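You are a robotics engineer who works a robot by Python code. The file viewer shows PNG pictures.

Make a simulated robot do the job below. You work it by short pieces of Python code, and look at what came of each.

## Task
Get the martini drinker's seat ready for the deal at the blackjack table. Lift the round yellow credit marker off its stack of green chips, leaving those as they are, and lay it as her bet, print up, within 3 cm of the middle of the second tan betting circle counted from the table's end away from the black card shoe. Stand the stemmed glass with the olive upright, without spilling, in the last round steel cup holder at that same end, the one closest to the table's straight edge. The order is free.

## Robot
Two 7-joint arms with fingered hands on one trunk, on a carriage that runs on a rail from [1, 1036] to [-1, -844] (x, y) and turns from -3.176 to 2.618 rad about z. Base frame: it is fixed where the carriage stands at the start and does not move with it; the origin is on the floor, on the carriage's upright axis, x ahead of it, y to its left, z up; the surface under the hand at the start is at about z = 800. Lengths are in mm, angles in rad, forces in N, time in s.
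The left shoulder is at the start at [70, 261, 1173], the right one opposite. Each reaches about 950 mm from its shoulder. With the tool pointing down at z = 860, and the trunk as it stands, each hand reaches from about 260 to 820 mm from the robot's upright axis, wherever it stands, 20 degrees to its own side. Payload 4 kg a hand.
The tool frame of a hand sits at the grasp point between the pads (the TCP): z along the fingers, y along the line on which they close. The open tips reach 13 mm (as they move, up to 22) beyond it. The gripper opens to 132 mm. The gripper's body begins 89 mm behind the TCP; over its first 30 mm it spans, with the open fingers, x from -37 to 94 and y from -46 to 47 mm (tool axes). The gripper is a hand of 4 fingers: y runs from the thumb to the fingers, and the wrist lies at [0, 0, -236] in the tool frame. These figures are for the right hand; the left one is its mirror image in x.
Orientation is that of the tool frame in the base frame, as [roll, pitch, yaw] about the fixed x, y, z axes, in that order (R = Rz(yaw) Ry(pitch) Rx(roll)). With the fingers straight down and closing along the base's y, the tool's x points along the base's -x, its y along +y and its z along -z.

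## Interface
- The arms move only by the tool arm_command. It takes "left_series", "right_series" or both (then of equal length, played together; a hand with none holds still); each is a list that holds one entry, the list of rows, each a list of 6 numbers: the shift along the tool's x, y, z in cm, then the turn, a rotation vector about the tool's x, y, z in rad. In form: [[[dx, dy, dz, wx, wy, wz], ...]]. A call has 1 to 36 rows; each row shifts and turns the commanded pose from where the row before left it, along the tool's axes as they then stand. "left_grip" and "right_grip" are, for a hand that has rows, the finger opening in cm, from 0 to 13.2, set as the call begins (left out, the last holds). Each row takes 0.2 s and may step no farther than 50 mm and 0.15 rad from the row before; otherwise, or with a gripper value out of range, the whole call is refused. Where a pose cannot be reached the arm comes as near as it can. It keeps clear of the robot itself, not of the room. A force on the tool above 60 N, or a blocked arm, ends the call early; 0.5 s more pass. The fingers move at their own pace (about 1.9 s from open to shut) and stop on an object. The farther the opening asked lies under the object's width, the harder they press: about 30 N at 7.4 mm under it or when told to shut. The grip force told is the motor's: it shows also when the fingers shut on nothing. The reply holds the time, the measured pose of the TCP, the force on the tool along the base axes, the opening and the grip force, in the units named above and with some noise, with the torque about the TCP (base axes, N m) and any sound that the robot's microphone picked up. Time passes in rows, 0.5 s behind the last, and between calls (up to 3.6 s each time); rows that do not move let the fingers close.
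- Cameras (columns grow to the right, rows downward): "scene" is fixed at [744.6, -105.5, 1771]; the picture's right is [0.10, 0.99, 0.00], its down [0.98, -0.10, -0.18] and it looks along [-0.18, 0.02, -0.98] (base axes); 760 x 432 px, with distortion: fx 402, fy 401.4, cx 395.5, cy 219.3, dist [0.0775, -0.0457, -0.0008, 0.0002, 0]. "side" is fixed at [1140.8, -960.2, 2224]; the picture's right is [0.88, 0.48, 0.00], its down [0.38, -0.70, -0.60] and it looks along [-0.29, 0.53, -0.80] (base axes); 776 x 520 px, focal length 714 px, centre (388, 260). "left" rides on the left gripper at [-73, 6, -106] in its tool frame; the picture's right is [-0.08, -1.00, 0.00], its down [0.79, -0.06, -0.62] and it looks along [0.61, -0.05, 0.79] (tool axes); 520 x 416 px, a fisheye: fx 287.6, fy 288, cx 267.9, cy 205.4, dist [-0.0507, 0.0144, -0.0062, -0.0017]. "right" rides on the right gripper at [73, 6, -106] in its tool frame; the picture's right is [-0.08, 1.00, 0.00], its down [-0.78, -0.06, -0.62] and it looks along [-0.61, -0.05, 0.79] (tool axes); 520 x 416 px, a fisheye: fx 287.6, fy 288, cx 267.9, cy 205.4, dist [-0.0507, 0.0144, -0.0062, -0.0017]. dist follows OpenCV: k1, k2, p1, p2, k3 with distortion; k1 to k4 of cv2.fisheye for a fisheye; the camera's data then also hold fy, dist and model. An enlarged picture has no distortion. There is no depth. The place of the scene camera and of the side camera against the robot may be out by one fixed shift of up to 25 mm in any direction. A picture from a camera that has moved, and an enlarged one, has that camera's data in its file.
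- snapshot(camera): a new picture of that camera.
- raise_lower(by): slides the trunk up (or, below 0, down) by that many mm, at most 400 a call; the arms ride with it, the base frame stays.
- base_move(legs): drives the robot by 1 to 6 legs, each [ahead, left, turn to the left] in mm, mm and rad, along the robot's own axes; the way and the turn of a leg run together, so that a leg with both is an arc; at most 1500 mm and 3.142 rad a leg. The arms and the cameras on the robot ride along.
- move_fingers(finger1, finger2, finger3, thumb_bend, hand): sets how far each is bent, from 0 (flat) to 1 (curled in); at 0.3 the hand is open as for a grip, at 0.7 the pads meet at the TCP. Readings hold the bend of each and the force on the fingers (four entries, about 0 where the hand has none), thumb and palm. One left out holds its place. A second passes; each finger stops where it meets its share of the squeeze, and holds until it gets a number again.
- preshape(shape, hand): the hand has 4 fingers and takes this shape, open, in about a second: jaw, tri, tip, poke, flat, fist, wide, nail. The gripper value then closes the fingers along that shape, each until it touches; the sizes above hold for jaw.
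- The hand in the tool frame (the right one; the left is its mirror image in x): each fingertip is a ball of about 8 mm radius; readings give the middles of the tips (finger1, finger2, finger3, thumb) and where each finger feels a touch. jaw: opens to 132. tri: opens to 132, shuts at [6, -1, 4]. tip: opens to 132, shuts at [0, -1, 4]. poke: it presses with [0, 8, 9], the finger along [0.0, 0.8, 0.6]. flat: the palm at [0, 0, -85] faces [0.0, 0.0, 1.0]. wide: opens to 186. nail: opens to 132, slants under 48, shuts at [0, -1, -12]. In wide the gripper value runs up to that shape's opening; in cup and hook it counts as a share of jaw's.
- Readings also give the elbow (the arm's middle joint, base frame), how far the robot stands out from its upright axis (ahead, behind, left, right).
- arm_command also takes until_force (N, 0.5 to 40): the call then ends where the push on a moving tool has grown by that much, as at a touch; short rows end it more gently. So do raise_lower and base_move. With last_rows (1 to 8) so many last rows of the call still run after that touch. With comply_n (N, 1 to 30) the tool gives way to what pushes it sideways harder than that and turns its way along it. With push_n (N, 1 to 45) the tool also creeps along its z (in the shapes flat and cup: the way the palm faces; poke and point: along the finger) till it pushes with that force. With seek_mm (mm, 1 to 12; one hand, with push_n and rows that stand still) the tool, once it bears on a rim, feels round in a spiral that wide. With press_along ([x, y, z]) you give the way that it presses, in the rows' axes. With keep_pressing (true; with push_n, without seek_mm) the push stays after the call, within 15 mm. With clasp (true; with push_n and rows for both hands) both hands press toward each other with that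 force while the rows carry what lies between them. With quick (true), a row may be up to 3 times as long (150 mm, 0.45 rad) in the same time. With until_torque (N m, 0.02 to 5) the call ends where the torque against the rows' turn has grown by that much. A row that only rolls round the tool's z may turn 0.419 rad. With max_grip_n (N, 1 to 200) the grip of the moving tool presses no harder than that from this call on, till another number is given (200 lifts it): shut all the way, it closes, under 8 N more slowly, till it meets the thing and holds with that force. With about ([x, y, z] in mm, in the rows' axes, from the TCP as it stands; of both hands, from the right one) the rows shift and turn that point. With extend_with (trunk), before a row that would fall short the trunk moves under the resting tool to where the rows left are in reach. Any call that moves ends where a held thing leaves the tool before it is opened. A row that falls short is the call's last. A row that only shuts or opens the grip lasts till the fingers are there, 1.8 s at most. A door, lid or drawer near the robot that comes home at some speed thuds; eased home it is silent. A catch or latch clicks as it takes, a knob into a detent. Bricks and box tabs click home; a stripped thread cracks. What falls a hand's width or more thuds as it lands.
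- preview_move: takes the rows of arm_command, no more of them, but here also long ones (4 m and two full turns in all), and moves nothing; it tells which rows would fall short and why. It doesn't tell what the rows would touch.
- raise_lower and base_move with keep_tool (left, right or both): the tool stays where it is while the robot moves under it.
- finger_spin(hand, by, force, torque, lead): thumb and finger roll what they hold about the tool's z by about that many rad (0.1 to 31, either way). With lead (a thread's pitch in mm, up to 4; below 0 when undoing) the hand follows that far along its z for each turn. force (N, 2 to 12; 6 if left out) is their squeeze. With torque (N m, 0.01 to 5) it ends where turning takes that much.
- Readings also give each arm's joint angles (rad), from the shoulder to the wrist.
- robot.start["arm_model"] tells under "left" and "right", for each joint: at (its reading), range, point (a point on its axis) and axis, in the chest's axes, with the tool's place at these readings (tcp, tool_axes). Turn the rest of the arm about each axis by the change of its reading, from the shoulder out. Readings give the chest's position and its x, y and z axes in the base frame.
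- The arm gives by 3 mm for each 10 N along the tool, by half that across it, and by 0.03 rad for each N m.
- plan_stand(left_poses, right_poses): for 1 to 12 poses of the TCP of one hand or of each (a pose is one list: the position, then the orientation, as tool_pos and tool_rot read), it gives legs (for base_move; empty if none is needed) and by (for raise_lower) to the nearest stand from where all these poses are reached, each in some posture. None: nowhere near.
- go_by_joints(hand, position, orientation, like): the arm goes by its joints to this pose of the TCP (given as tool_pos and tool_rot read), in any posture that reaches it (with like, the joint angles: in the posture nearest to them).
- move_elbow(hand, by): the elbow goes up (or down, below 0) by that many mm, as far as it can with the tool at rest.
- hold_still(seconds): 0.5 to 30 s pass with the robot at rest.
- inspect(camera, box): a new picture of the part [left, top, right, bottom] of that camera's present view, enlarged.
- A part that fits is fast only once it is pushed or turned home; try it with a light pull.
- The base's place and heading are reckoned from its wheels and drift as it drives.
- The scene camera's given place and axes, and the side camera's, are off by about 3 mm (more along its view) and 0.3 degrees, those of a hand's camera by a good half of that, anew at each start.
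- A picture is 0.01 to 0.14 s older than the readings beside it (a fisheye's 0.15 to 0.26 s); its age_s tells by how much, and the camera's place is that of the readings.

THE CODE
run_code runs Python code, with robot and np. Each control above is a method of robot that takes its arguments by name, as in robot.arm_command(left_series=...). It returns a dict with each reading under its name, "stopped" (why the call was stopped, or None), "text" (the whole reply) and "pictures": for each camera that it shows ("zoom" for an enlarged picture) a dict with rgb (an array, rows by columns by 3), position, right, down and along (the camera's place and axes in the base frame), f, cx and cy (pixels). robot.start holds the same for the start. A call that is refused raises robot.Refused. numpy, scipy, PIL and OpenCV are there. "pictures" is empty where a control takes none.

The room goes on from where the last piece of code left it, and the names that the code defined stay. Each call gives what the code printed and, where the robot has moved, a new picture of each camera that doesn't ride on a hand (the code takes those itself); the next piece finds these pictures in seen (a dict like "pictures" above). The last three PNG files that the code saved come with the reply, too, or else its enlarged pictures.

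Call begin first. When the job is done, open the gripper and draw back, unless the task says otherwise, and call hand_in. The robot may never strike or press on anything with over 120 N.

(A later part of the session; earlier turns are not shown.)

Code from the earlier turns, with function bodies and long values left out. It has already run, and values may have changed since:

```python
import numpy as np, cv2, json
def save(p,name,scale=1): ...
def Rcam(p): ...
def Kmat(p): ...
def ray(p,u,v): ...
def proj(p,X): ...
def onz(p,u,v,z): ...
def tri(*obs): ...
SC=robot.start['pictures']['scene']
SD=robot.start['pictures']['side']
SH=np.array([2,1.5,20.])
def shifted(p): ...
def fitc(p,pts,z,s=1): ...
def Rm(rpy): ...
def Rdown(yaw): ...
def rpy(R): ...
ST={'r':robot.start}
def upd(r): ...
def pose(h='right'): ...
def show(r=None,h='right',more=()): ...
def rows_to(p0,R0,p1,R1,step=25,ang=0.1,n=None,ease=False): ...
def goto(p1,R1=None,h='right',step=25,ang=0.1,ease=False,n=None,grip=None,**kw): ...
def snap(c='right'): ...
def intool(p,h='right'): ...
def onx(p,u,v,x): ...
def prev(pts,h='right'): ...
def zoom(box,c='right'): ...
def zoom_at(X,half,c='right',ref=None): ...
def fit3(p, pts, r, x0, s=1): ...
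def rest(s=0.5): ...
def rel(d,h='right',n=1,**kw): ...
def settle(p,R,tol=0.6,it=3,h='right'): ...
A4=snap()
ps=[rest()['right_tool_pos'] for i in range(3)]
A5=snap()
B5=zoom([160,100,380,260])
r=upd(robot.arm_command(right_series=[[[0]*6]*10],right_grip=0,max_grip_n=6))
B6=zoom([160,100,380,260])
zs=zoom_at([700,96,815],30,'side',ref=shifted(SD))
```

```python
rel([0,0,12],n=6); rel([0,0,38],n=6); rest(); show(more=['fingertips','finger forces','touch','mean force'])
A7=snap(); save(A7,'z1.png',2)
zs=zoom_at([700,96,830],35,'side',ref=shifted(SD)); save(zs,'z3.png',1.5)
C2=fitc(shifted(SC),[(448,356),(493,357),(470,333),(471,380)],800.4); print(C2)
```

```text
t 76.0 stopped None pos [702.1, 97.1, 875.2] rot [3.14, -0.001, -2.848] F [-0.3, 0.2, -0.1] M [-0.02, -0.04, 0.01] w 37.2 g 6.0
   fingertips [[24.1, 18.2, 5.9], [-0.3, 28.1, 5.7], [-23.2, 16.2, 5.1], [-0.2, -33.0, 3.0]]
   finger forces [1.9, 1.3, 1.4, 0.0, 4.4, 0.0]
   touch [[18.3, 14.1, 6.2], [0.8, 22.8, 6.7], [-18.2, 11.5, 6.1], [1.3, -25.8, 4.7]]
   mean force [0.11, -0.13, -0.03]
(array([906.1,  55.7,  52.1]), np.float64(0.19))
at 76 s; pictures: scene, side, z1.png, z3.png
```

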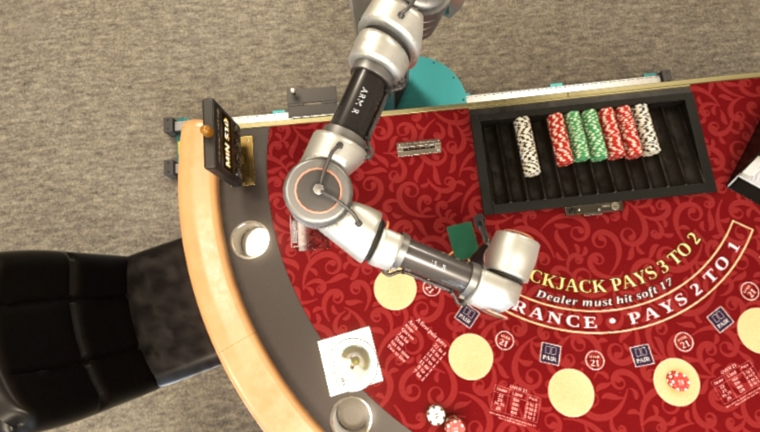

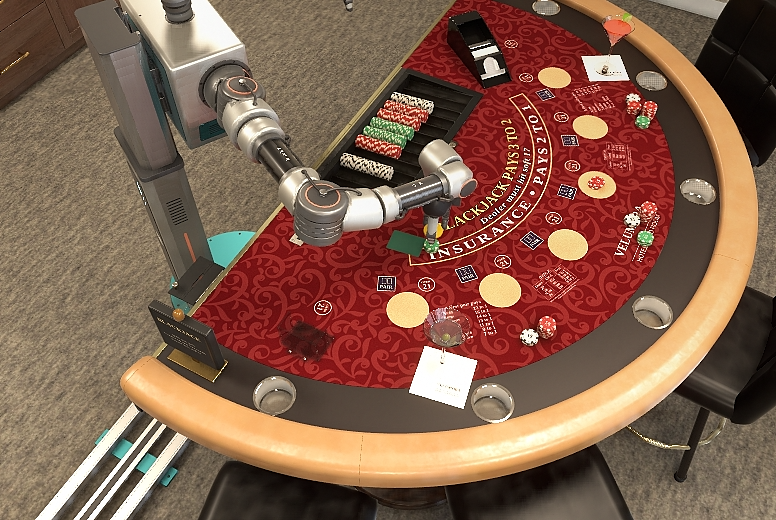

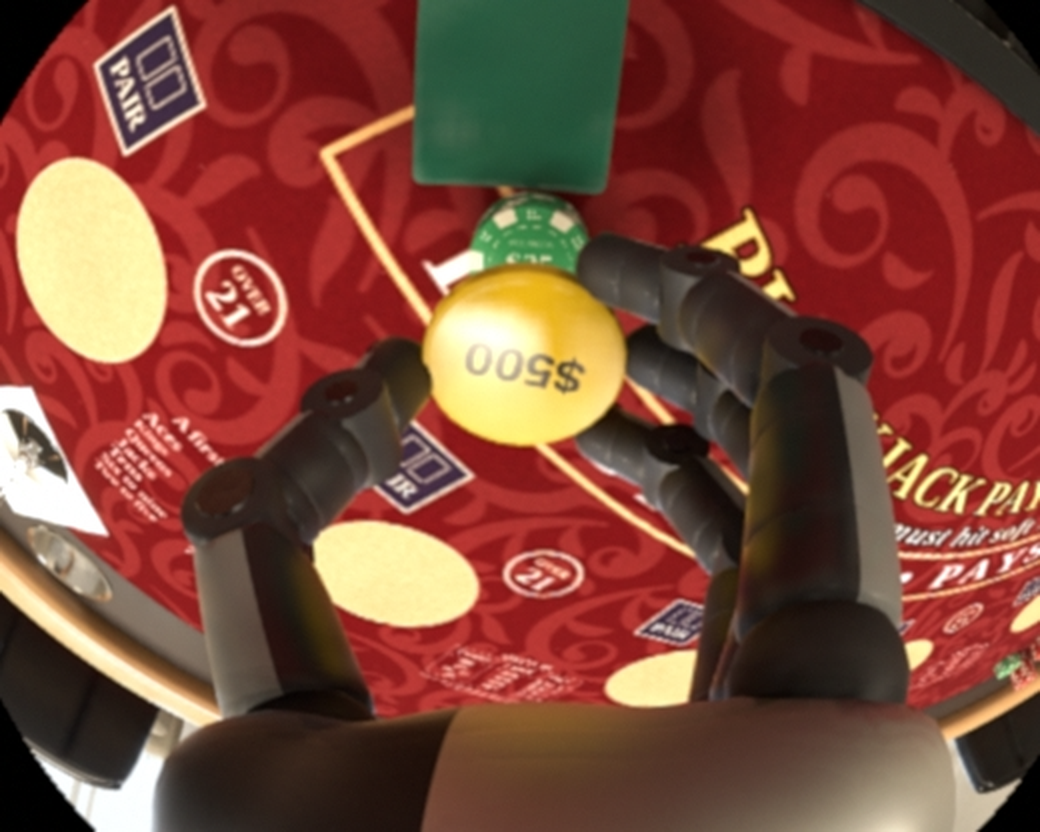

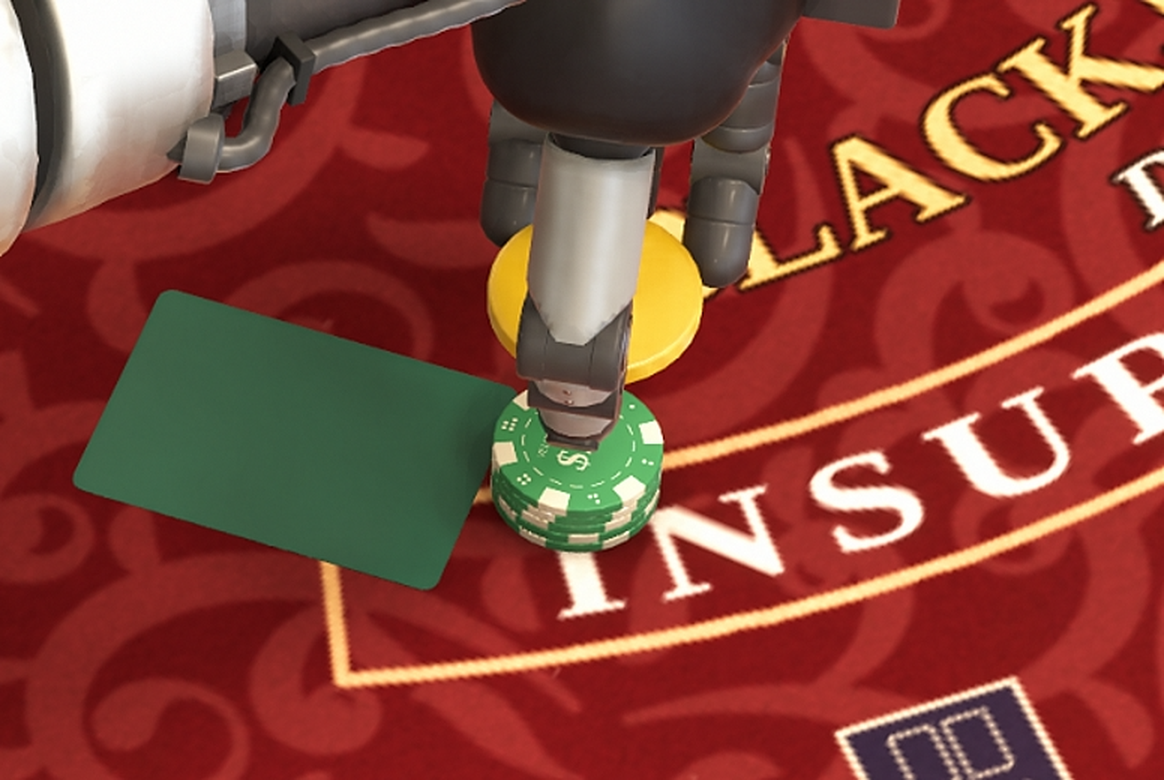

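```python
goto([907,57,875],Rdown(0.3),step=20,ease=True); rest(); show(more=['elbow','finger forces','joint angles'])
goto([907,57,828],Rdown(0.3),step=12,ease=True); rest(); show(more=['elbow','finger forces','touch'])
A8=snap(); save(A8,'z1.png',2)
zs=zoom_at([907,56,815],40,'side',ref=shifted(SD)); save(zs,'z3.png',1.5)
```

```text
t 80.1 stopped None pos [906.1, 56.7, 874.7] rot [3.141, -0.002, -2.839] F [0.5, -0.2, 0.2] M [-0.01, -0.01, 0.0] w 37.2 g 5.9
   elbow [622.7, -110.6, 1159.4]
   finger forces [2.0, 1.2, 1.3, 0.0, 4.4, 0.0]
   joint angles [1.333, 1.375, -1.503, 0.766, -1.484, 1.422, 1.698]
t 82.3 stopped None pos [908.2, 57.2, 827.3] rot [3.141, -0.002, -2.839] F [0.0, -0.3, -0.6] M [-0.02, -0.01, 0.02] w 37.2 g 6.0
   elbow [621.2, -96.6, 1140.2]
   finger forces [2.0, 1.3, 1.5, 0.0, 4.2, 0.0]
   touch [[18.2, 13.8, 6.5], [1.1, 22.7, 6.8], [-18.5, 11.7, 5.5], [1.0, -26.4, 5.2]]
at 82 s; pictures: scene, side, z1.png, z3.png
```

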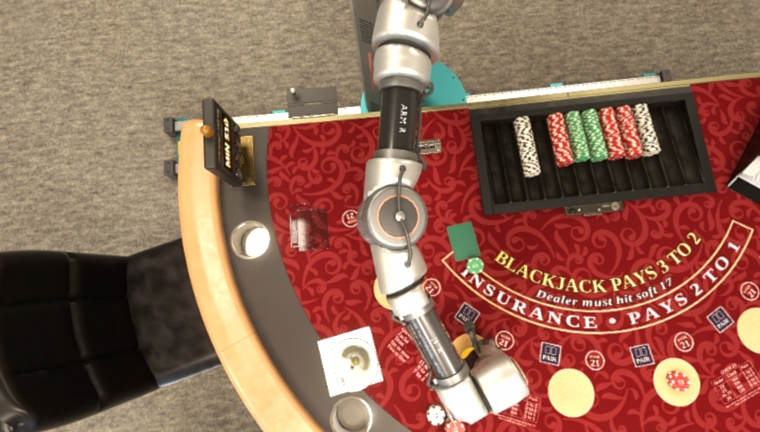

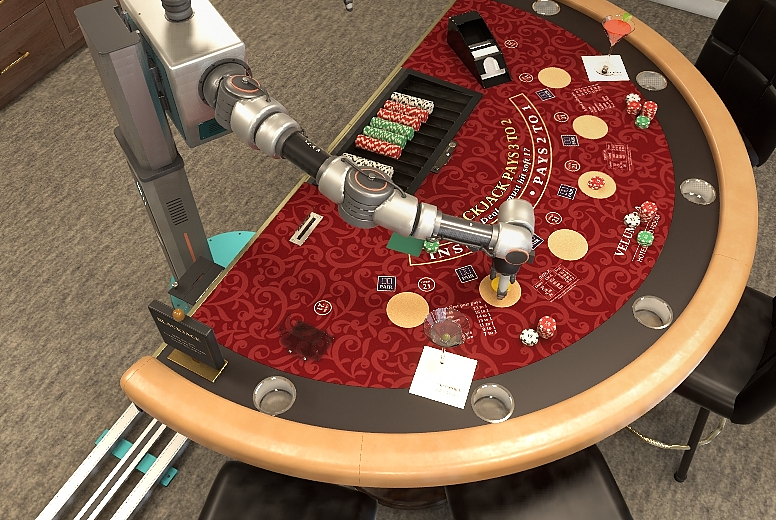

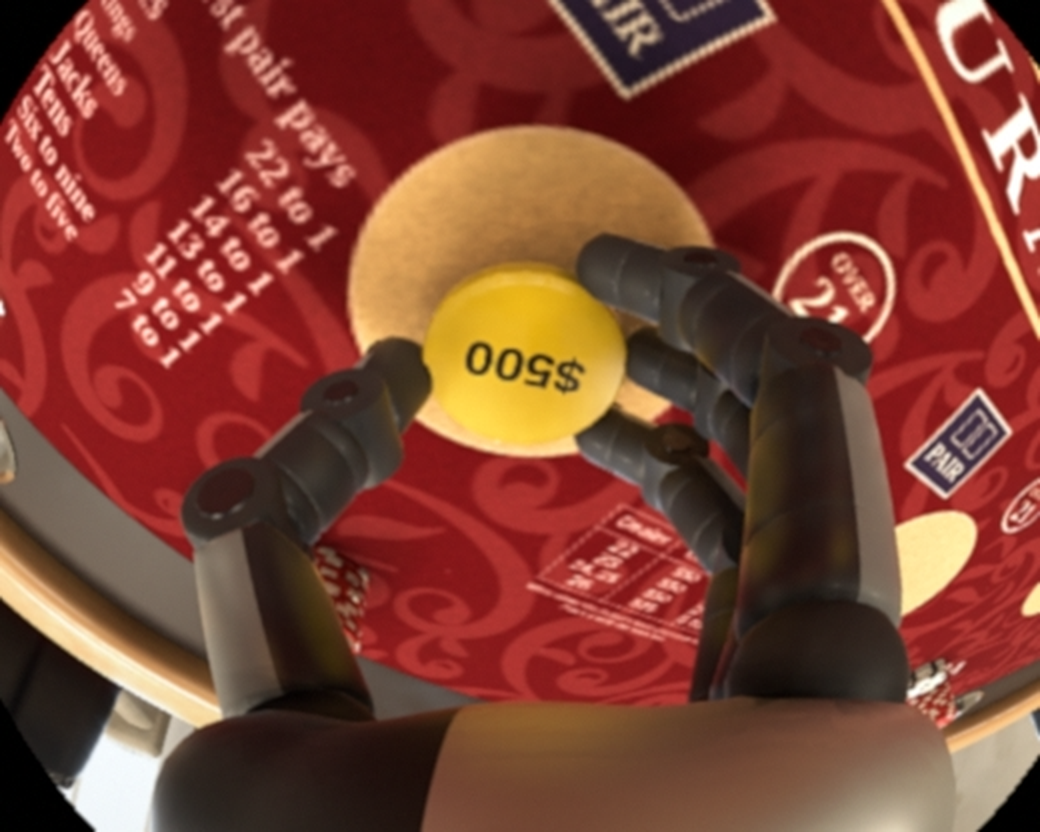

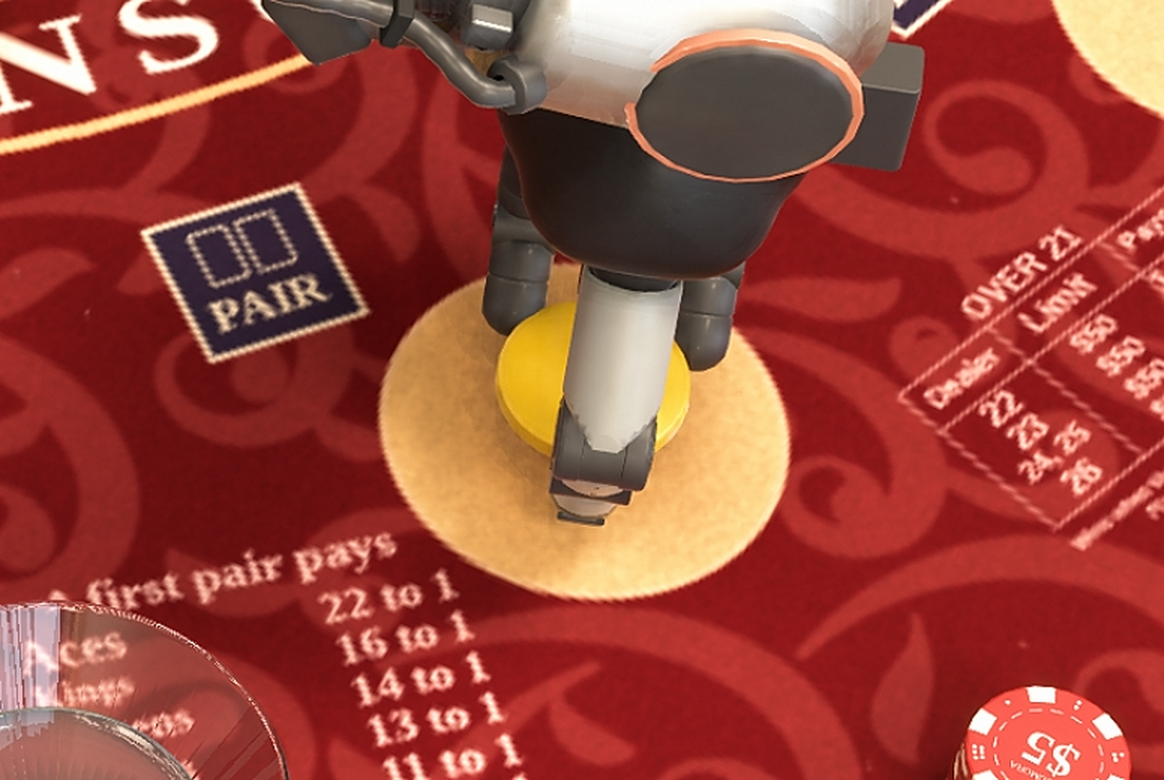

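```python
r=rel([0,0,-16],n=16,until_force=2); show(more=['finger forces','touch'])
rest(); show(more=['finger forces','touch','mean force'])
if ST['r']['right_tool_pos'][2]<818:
    r=upd(robot.arm_command(right_series=[[[0]*6]*5],right_grip=6.5)); show(more=['finger forces','touch','fingertips']); print([l for l in r['text'].split('\n') if 'sound' in l or 'hear' in l])
    rel([0,0,20],n=5); rel([0,0,70],n=6); rest(); show()
A9=snap(); save(A9,'z1.png',2)
zs=zoom_at([907,56,815],40,'side',ref=shifted(SD)); save(zs,'z3.png',1.5)
```

```text
t 85.8 stopped stopped in row 15 (right hand): the force on the tool changed by as much as was asked; the commanded pose now lies on the row's line, as far along as the tool got pos [907.3, 56.9, 814.8] rot [3.141, 0.001, -2.838] F [0.5, -0.2, -0.6] M [0.02, 0.0, 0.01] w 36.4 g 6.0
   finger forces [2.6, 1.8, 1.9, 0.0, 5.2, 0.1]
   touch [[18.9, 14.3, 5.6], [1.3, 22.4, 4.7], [-19.5, 12.0, 8.1], [1.7, -26.1, 4.7]]
t 86.3 stopped None pos [907.3, 56.9, 814.8] rot [3.141, -0.001, -2.838] F [0.2, -1.5, 0.7] M [0.01, -0.03, 0.01] w 36.4 g 6.0
   finger forces [2.6, 1.8, 2.0, 0.0, 5.3, 0.0]
   touch [[19.0, 13.6, 5.7], [1.8, 21.7, 4.7], [-19.1, 12.7, 9.0], [0.4, -26.5, 5.3]]
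   mean force [-0.46, -0.06, 0.74]
t 88.5 stopped None pos [907.3, 57.0, 814.8] rot [3.141, -0.001, -2.838] F [0.4, -1.0, 1.2] M [0.02, 0.01, 0.01] w 65.5 g 0.0
   finger forces [0.0, 0.4, 0.0, 0.1, 0.0, 0.0]
   touch [None, [-0.4, 41.6, 14.5], None, None]
   fingertips [[22.9, 41.5, 4.7], [0.0, 40.7, 5.2], [-22.9, 40.9, 5.0], [-0.4, -42.3, 2.9]]
[]
t 92.0 stopped None pos [907.1, 56.2, 907.6] rot [3.141, -0.001, -2.838] F [-0.7, 0.0, 0.0] M [0.01, -0.03, -0.02] w 65.4 g 0.1
at 92 s; pictures: scene, side, z1.png, z3.png
```

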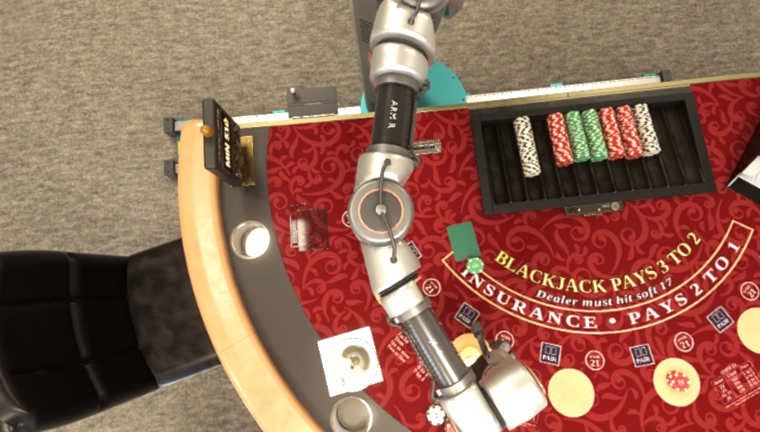

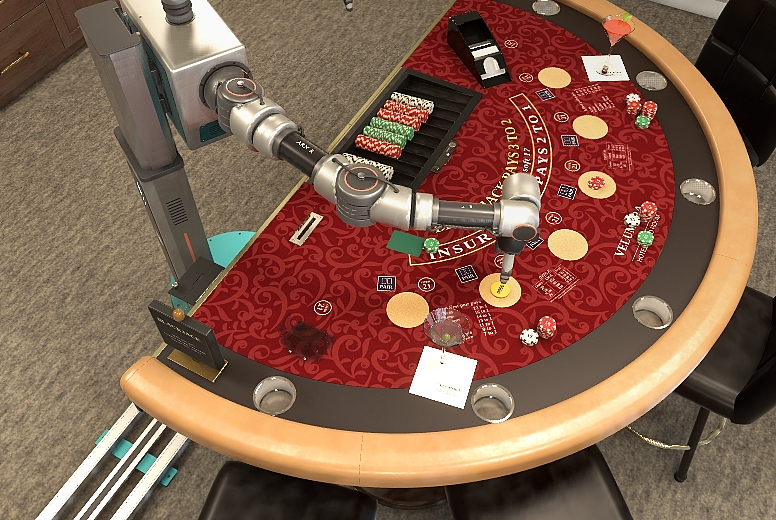

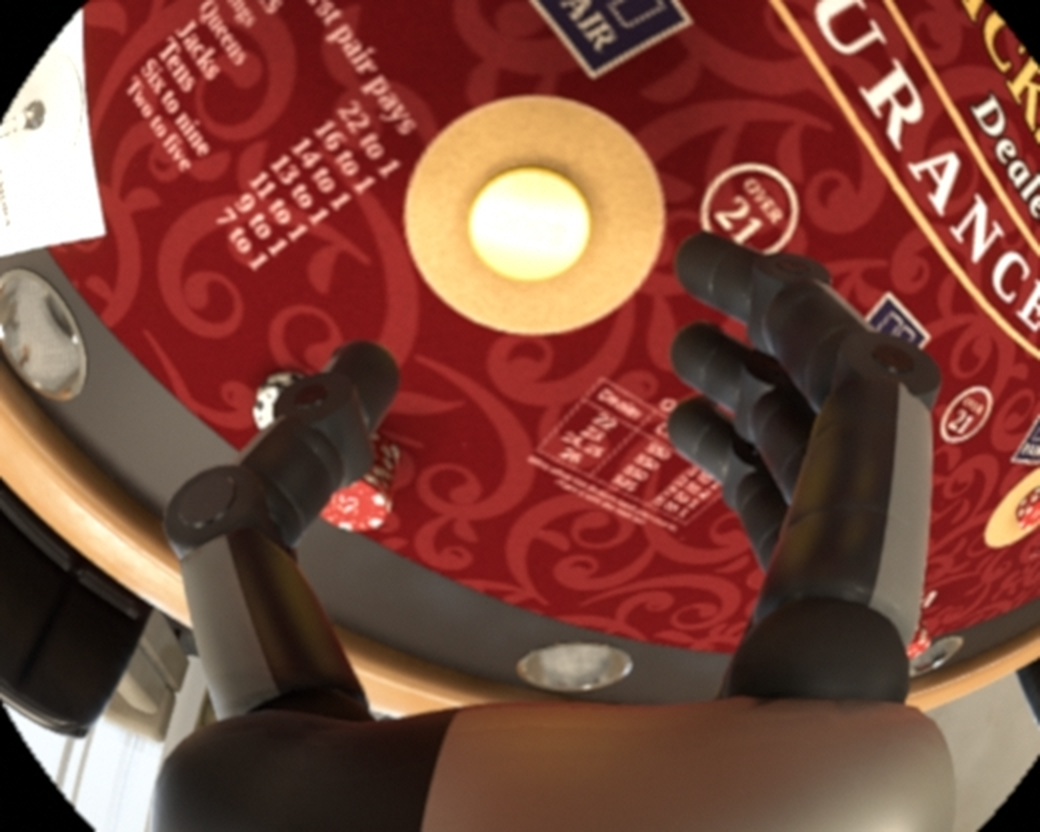

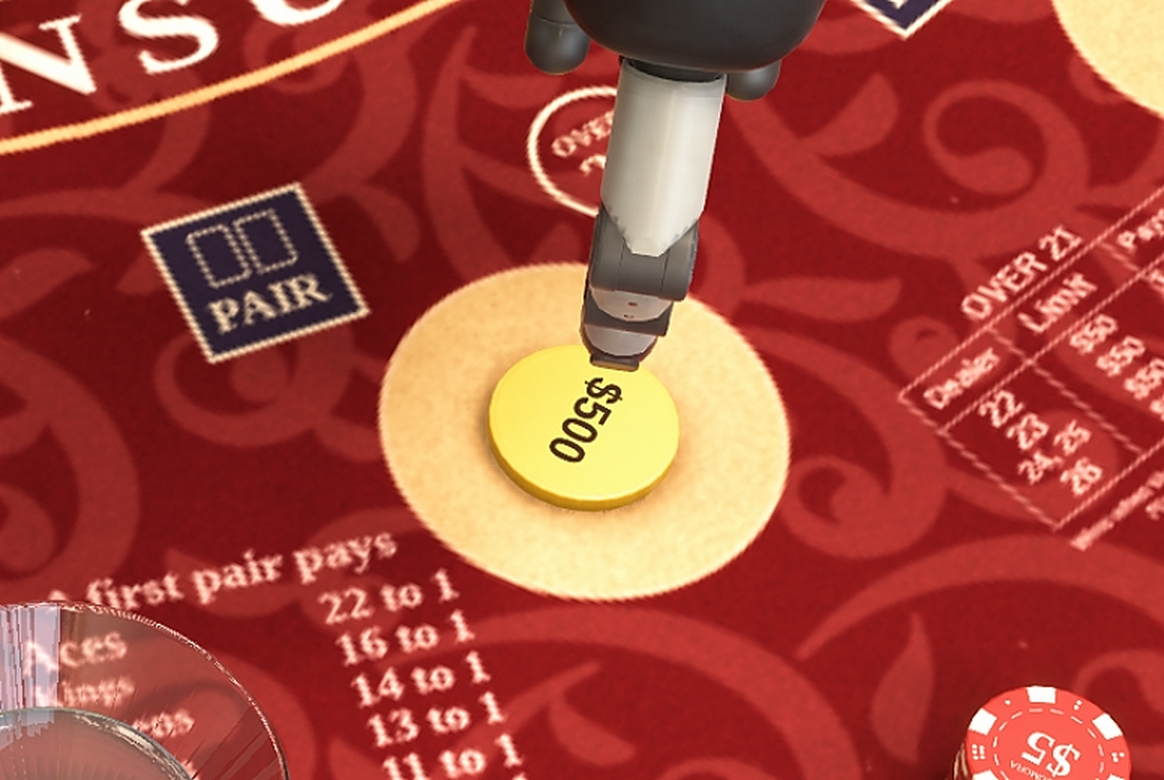

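```python
goto([850,50,1030],Rdown(0.3),step=35,ease=True)
goto([750,0,1030],Rdown(0.9),step=35,ease=True,grip=13.2)
upd(robot.raise_lower(by=80)); show(more=['elbow','chest position'])
th=ST['r']['robot x, y, heading'][2]
r=upd(robot.base_move(legs=[[-170*np.sin(th),-170*np.cos(th),0],[0,0,-0.22]])); show(more=['elbow','chest position','robot x, y, heading','joint angles'])
print(r['left_tool_pos'])
sg=robot.inspect(camera='side',box=[130,280,310,430])['pictures']['zoom']; save(sg,'z1.png',1.5)
```

```text
t 97.5 stopped None pos [751.7, 2.0, 1110.3] rot [3.137, -0.008, -2.241] F [0.2, -0.1, -0.5] M [0.01, 0.0, -0.02] w 132.2 g 0.1
   elbow [554.3, -246.9, 1253.5]
   chest position [0.4, 51.5, 1250.3]
t 100.1 stopped None pos [721.8, -326.1, 1108.8] rot [3.137, -0.008, -2.458] F [0.7, -0.3, 0.2] M [0.03, 0.02, 0.0] w 132.2 g 0.0
   elbow [476.8, -530.4, 1257.4]
   chest position [-0.4, -116.8, 1250.1]
   robot x, y, heading [-2.5, -115.1, 0.837]
   joint angles [1.607, 1.794, -1.328, 1.548, -1.581, 1.855, 1.473]
[247.9, 384.3, 1154.5]
at 100 s; pictures: scene, side, z1.png
```

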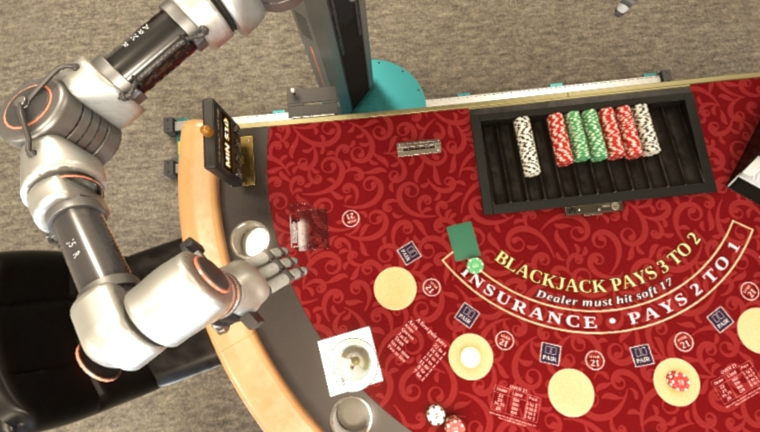

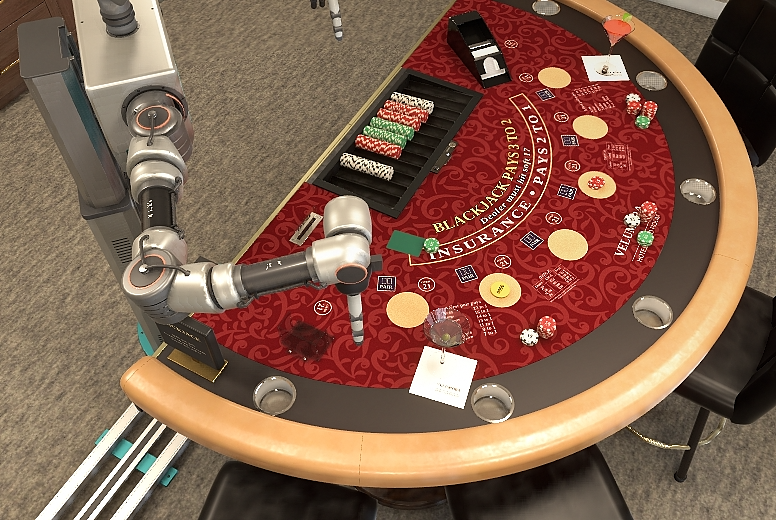

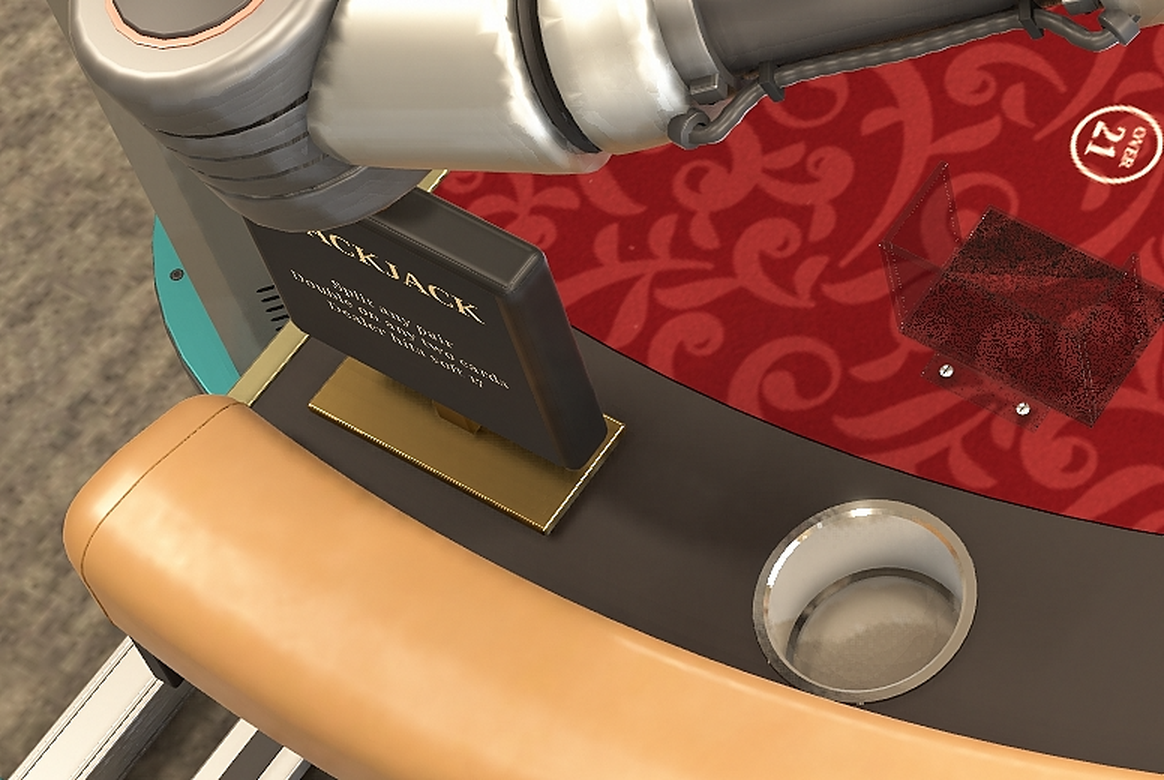

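```python
print('sign corner',tri((shifted(sg),540/1.5,255/1.5),(shifted(SC),220,176)),tri((shifted(sg),508/1.5,290/1.5),(shifted(SC),206,170)))
YW=2.9
RG=Rdown(YW)
prev([([720,-330,1080],RG),([580,-446,1060],RG),([580,-446,905],RG),([580,-446,1060],RG),([873,-200,1060],RG),([873,-200,955],RG)])
goto([720,-330,1080],RG,step=35,ang=0.14); show(more=['elbow','joint angles'])
goto([580,-446,1060],RG,step=35,ease=True); rest(); show(more=['elbow','joint angles','chest position'])
H1=snap(); save(H1,'z1.png',2)
HO=np.array([579.5,-446,802.])
HZ1=zoom_at(HO,45,ref=H1); save(HZ1,'z2.png',2)
```

```text
sign corner (array([ 460.6, -444.3,  979. ]), [9.2, 9.2]) (array([ 454.8, -466.4,  985.4]), [1.9, 1.9])
18 every row is in reach
right fingertips at the last pose, as now bent (base frame): [[878.0, -277.0, 952.0], [856.0, -272.0, 952.0], [834.0, -267.0, 952.0], [892.0, -126.0, 953.0]]
t 103.7 stopped None pos [720.4, -328.9, 1082.0] rot [-3.139, 0.001, -0.241] F [0.3, 0.0, -0.1] M [0.01, 0.01, 0.0] w 132.2 g 0.1
   elbow [468.1, -535.5, 1256.4]
   joint angles [1.524, 1.827, -1.337, 1.574, -1.555, 1.756, -0.749]
t 106.4 stopped None pos [580.0, -445.7, 1060.9] rot [-3.139, 0.003, -0.244] F [0.6, 0.2, 0.5] M [0.0, -0.02, 0.0] w 132.2 g 0.0
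   elbow [289.1, -608.5, 1262.2]
   joint angles [1.531, 2.346, -1.421, 1.922, -1.499, 1.674, -0.913]
   chest position [-0.9, -116.2, 1246.4]
at 106 s; pictures: scene, side, z1.png, z2.png
```

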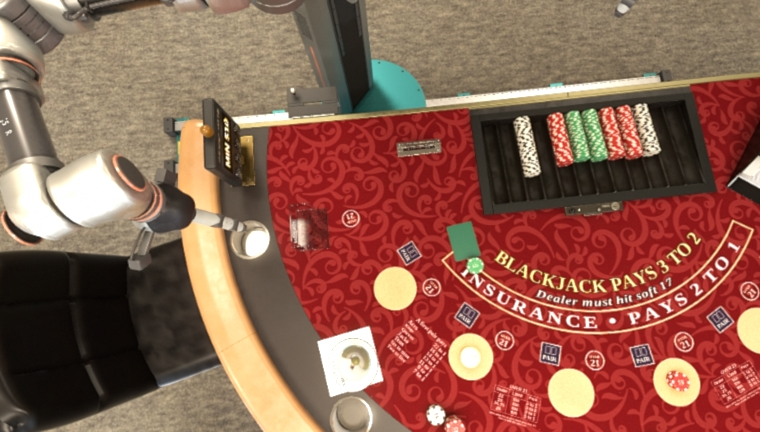

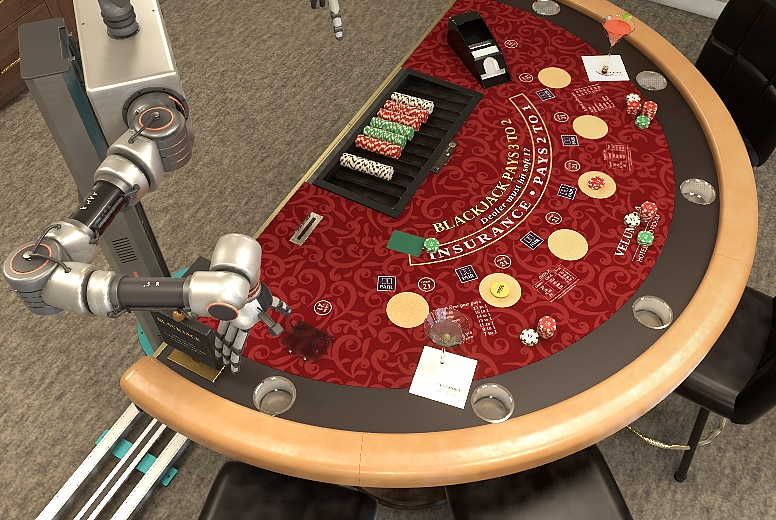

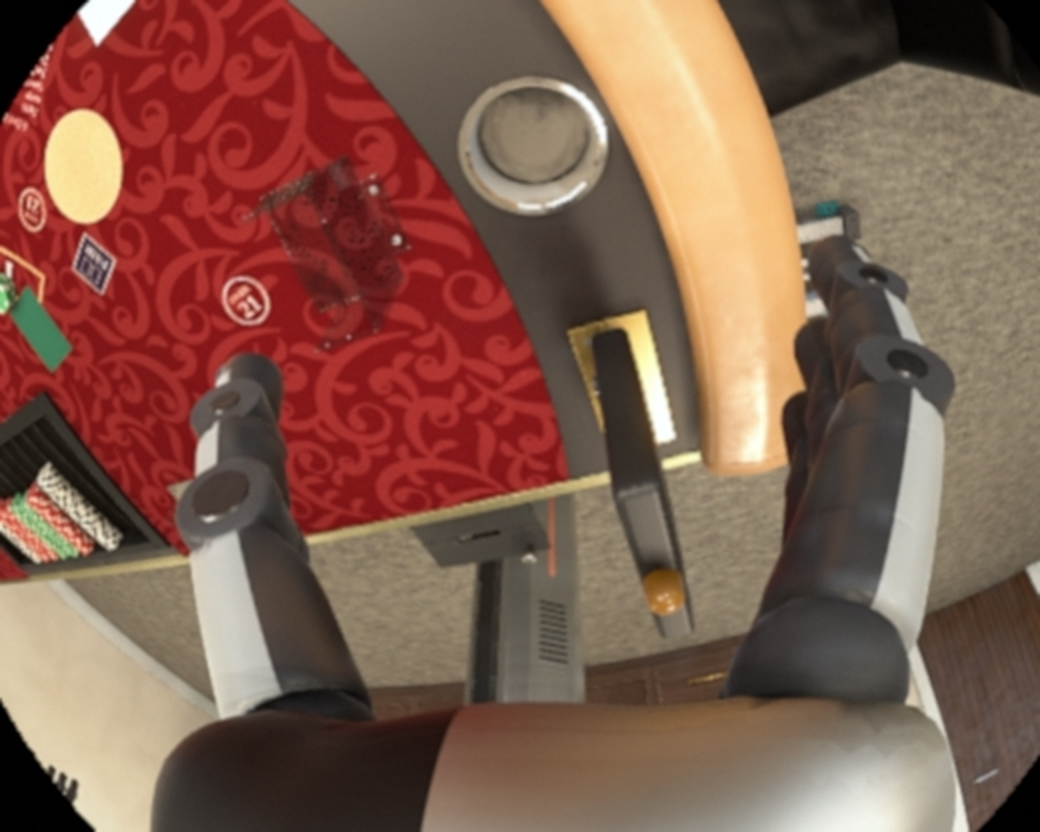

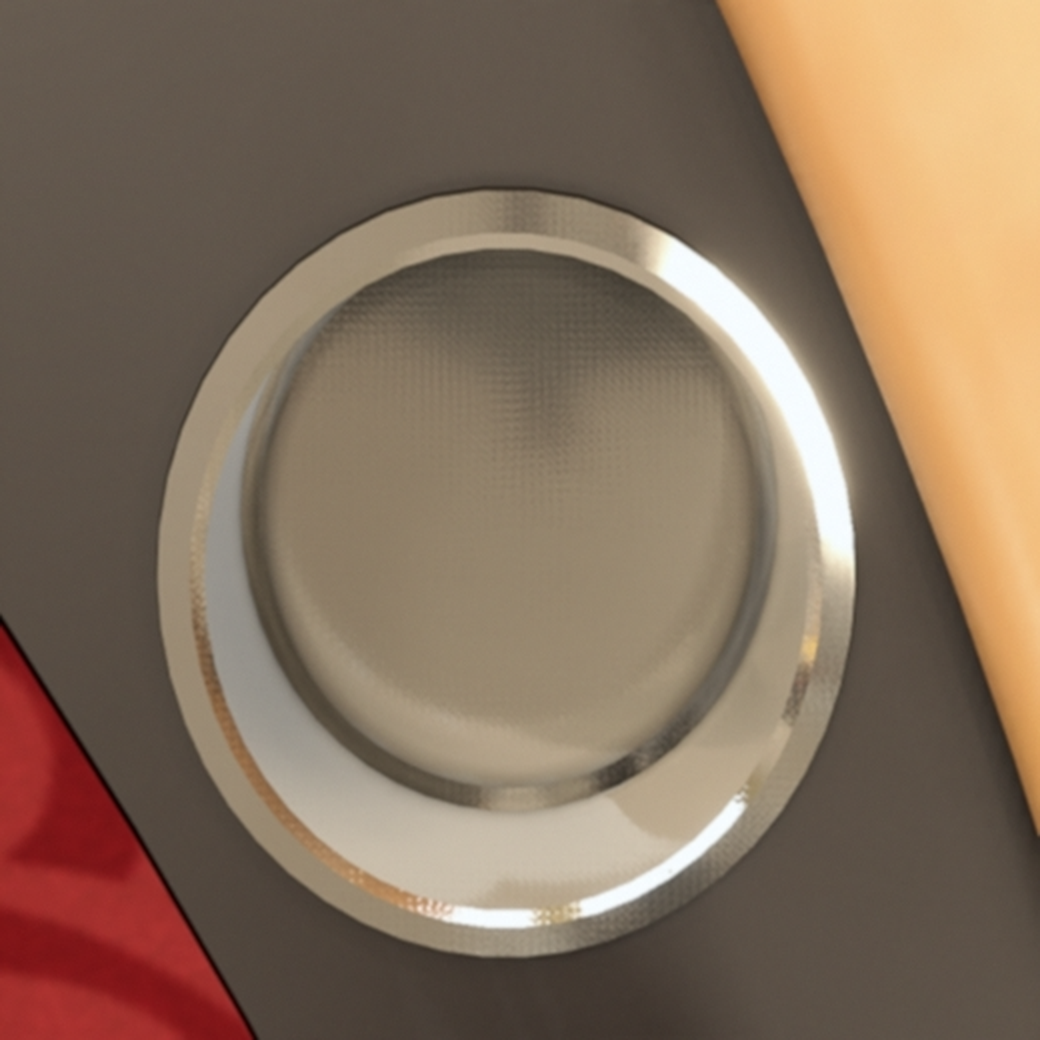

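```python
ho=[(158,570),(510,188),(855,570),(510,957),(260,297),(760,302),(255,838),(765,832)]
print('holder',fitc(HZ1,ho,802,2),fit3(HZ1,ho,47.5,HO,2))
print('sign top',tri((H1,616/2,492/2),(shifted(sg),543/1.5,253/1.5)),tri((H1,657/2,487/2),(shifted(sg),508/1.5,288/1.5)))
print('tray top',tri((H1,322/2,351/2),(shifted(sg),945/1.5,162/1.5)),tri((H1,381/2,331/2),(shifted(sg),880/1.5,243/1.5)))
print('over21',onz(H1,246/2,301/2,800.4),'fixed', np.array([549.3,-198.2,779.9])+SH)
GL=np.array([872.7,-200.5,963.])
goto([873,-200,1060],RG,step=35,ease=True); rest(); show(more=['elbow','joint angles','chest position'])
G1=snap(); save(G1,'z1.png',2)
GZ1=zoom([170,20,370,260]); save(GZ1,'z2.png',2)
```

```text
holder (array([ 577.7, -443.3,   47.2]), np.float64(0.35)) (array([ 577.3, -443.1,  799.7]), np.float64(0.35))
sign top (array([ 451.2, -443.6,  979.9]), [0.3, 0.3]) (array([ 448.9, -463.2,  980.5]), [0.6, 0.6])
tray top (array([ 506.2, -264.2,  844.7]), [0.9, 0.9]) (array([ 521.5, -330.6,  881.6]), [0.6, 0.6])
over21 [ 550.274 -196.246  800.4  ] fixed [ 551.3 -196.7  799.9]
t 110.8 stopped None pos [873.4, -199.1, 1059.1] rot [3.135, -0.004, -0.245] F [-0.2, 0.3, -0.6] M [0.0, 0.0, 0.02] w 132.2 g 0.2
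   elbow [590.3, -367.5, 1247.2]
   joint angles [1.482, 1.26, -1.258, 0.885, -1.744, 1.731, -0.89]
   chest position [0.4, -115.1, 1251.4]
at 111 s; pictures: scene, side, z1.png, z2.png
```

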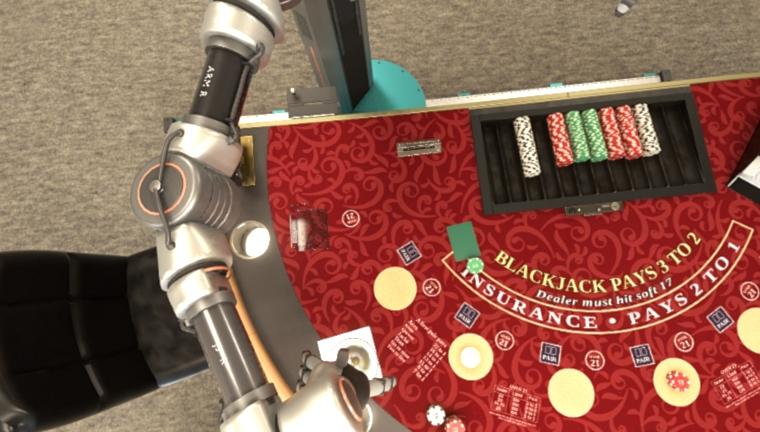

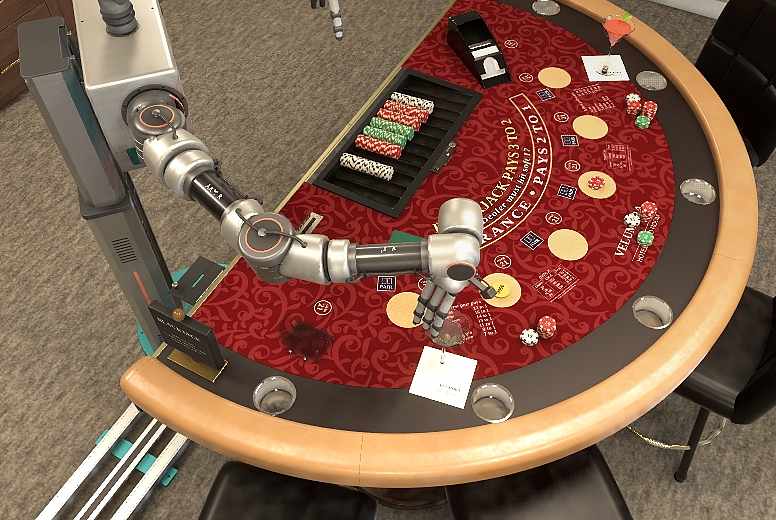

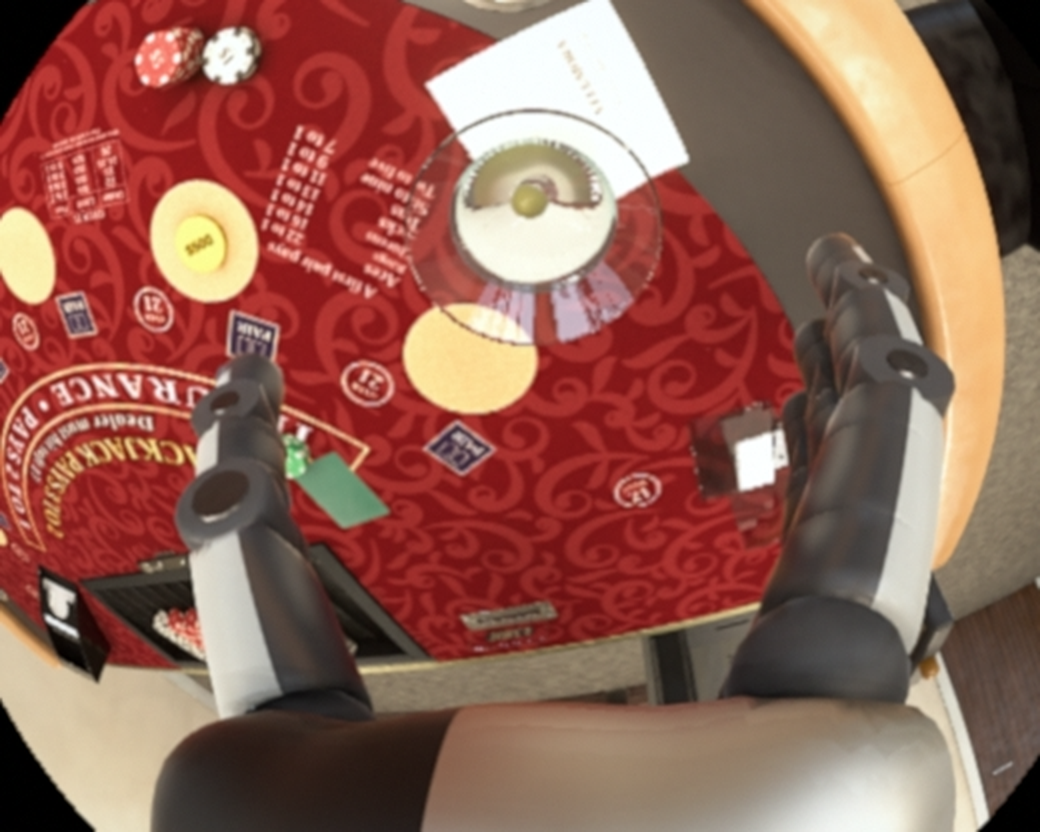

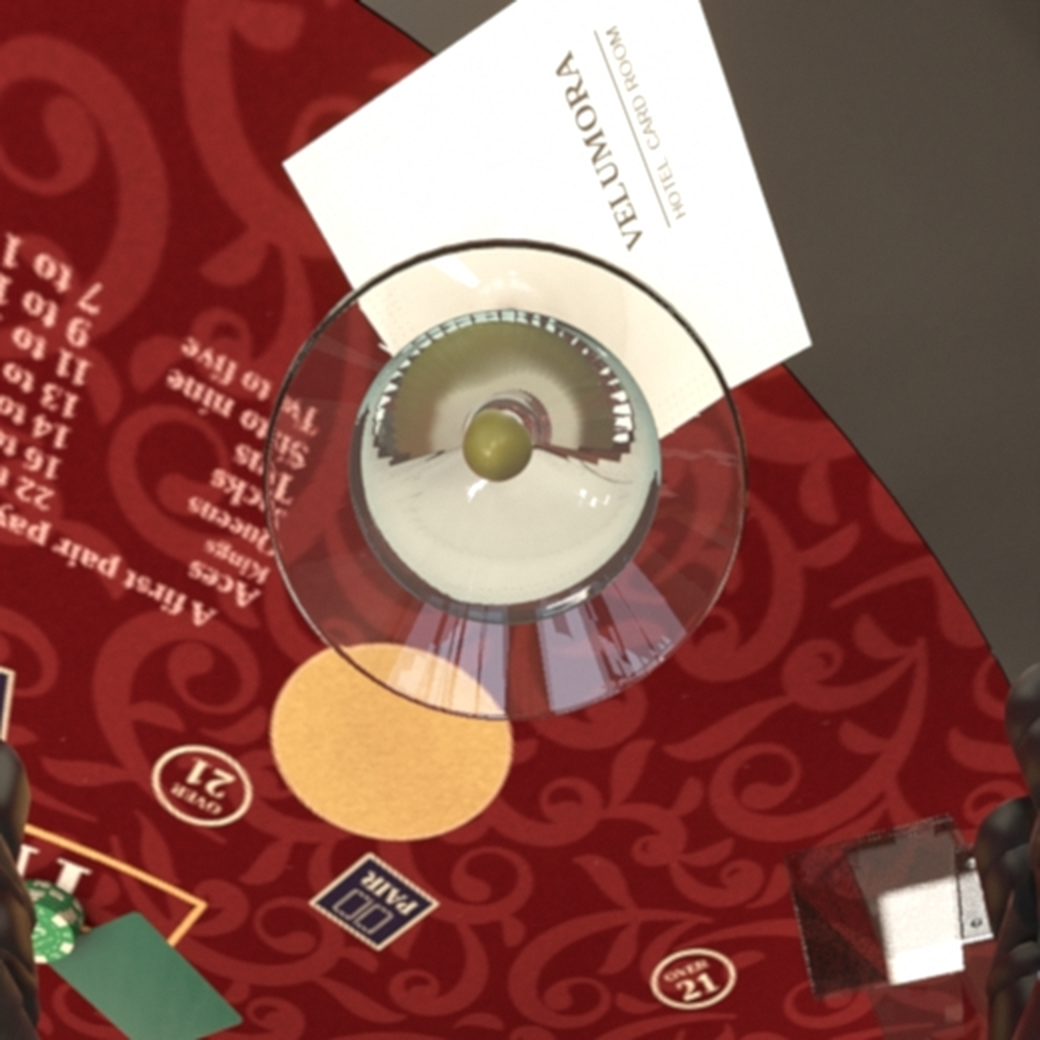

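```python
def cor(p,d=4.0):
    q=dict(p); q['position']=np.array(p['position'])-d*np.array(p['along']); return q
rim=[(262,480),(505,238),(748,480),(505,720),(332,310),(677,308),(335,650),(678,650)]
print('rim',fitc(GZ1,rim,963,2),fit3(GZ1,rim,49.5,GL,2),'cor',fitc(cor(GZ1),rim,963,2),fit3(cor(GZ1),rim,49.5,GL,2))
print('holder cor',fitc(cor(HZ1),ho,802,2),fit3(cor(HZ1),ho,47.5,HO,2))
for uv in [(283,162),(812,345)]: print('napkin',onz(cor(GZ1),uv[0]/2,uv[1]/2,801))
print(np.array([937.,-153.6,781.])+SH,np.array([835.7,-298.6,779.9])+SH)
goto([873,-199,990],RG,step=20,ease=True); rest(); show(more=['elbow','fingertips'])
G2=snap(); save(G2,'z1.png',2)
GZ2=zoom([140,40,400,300]); save(GZ2,'z2.png',2)
zs=zoom_at([873,-200,920],55,'side',ref=shifted(SD)); save(zs,'z3.png',1.5)
```

```text
rim (array([ 871.4, -199.2,   48.6]), np.float64(0.18)) (array([ 870.2, -198.8,  959.4]), np.float64(0.19)) cor (array([ 872.7, -199.6,   49.4]), np.float64(0.19)) (array([ 872.5, -199.6,  962.6]), np.float64(0.19))
holder cor (array([ 579.5, -443.9,   47.6]), np.float64(0.35)) (array([ 579.6, -443.9,  802.8]), np.float64(0.35))
napkin [ 939.625 -151.556  801.   ]
napkin [ 837.323 -295.982  801.   ]
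[ 939.  -152.1  801. ] [ 837.7 -297.1  799.9]
t 112.9 stopped None pos [873.9, -200.2, 989.8] rot [-3.14, -0.001, -0.237] F [-0.1, 0.4, 0.3] M [-0.01, -0.01, 0.03] w 132.2 g 0.0
   elbow [587.5, -371.0, 1231.5]
   fingertips [[23.9, 73.8, 5.2], [0.0, 74.7, 4.9], [-23.3, 75.7, 4.9], [-0.3, -76.0, 4.1]]
at 113 s; pictures: scene, side, z1.png, z2.png, z3.png
```

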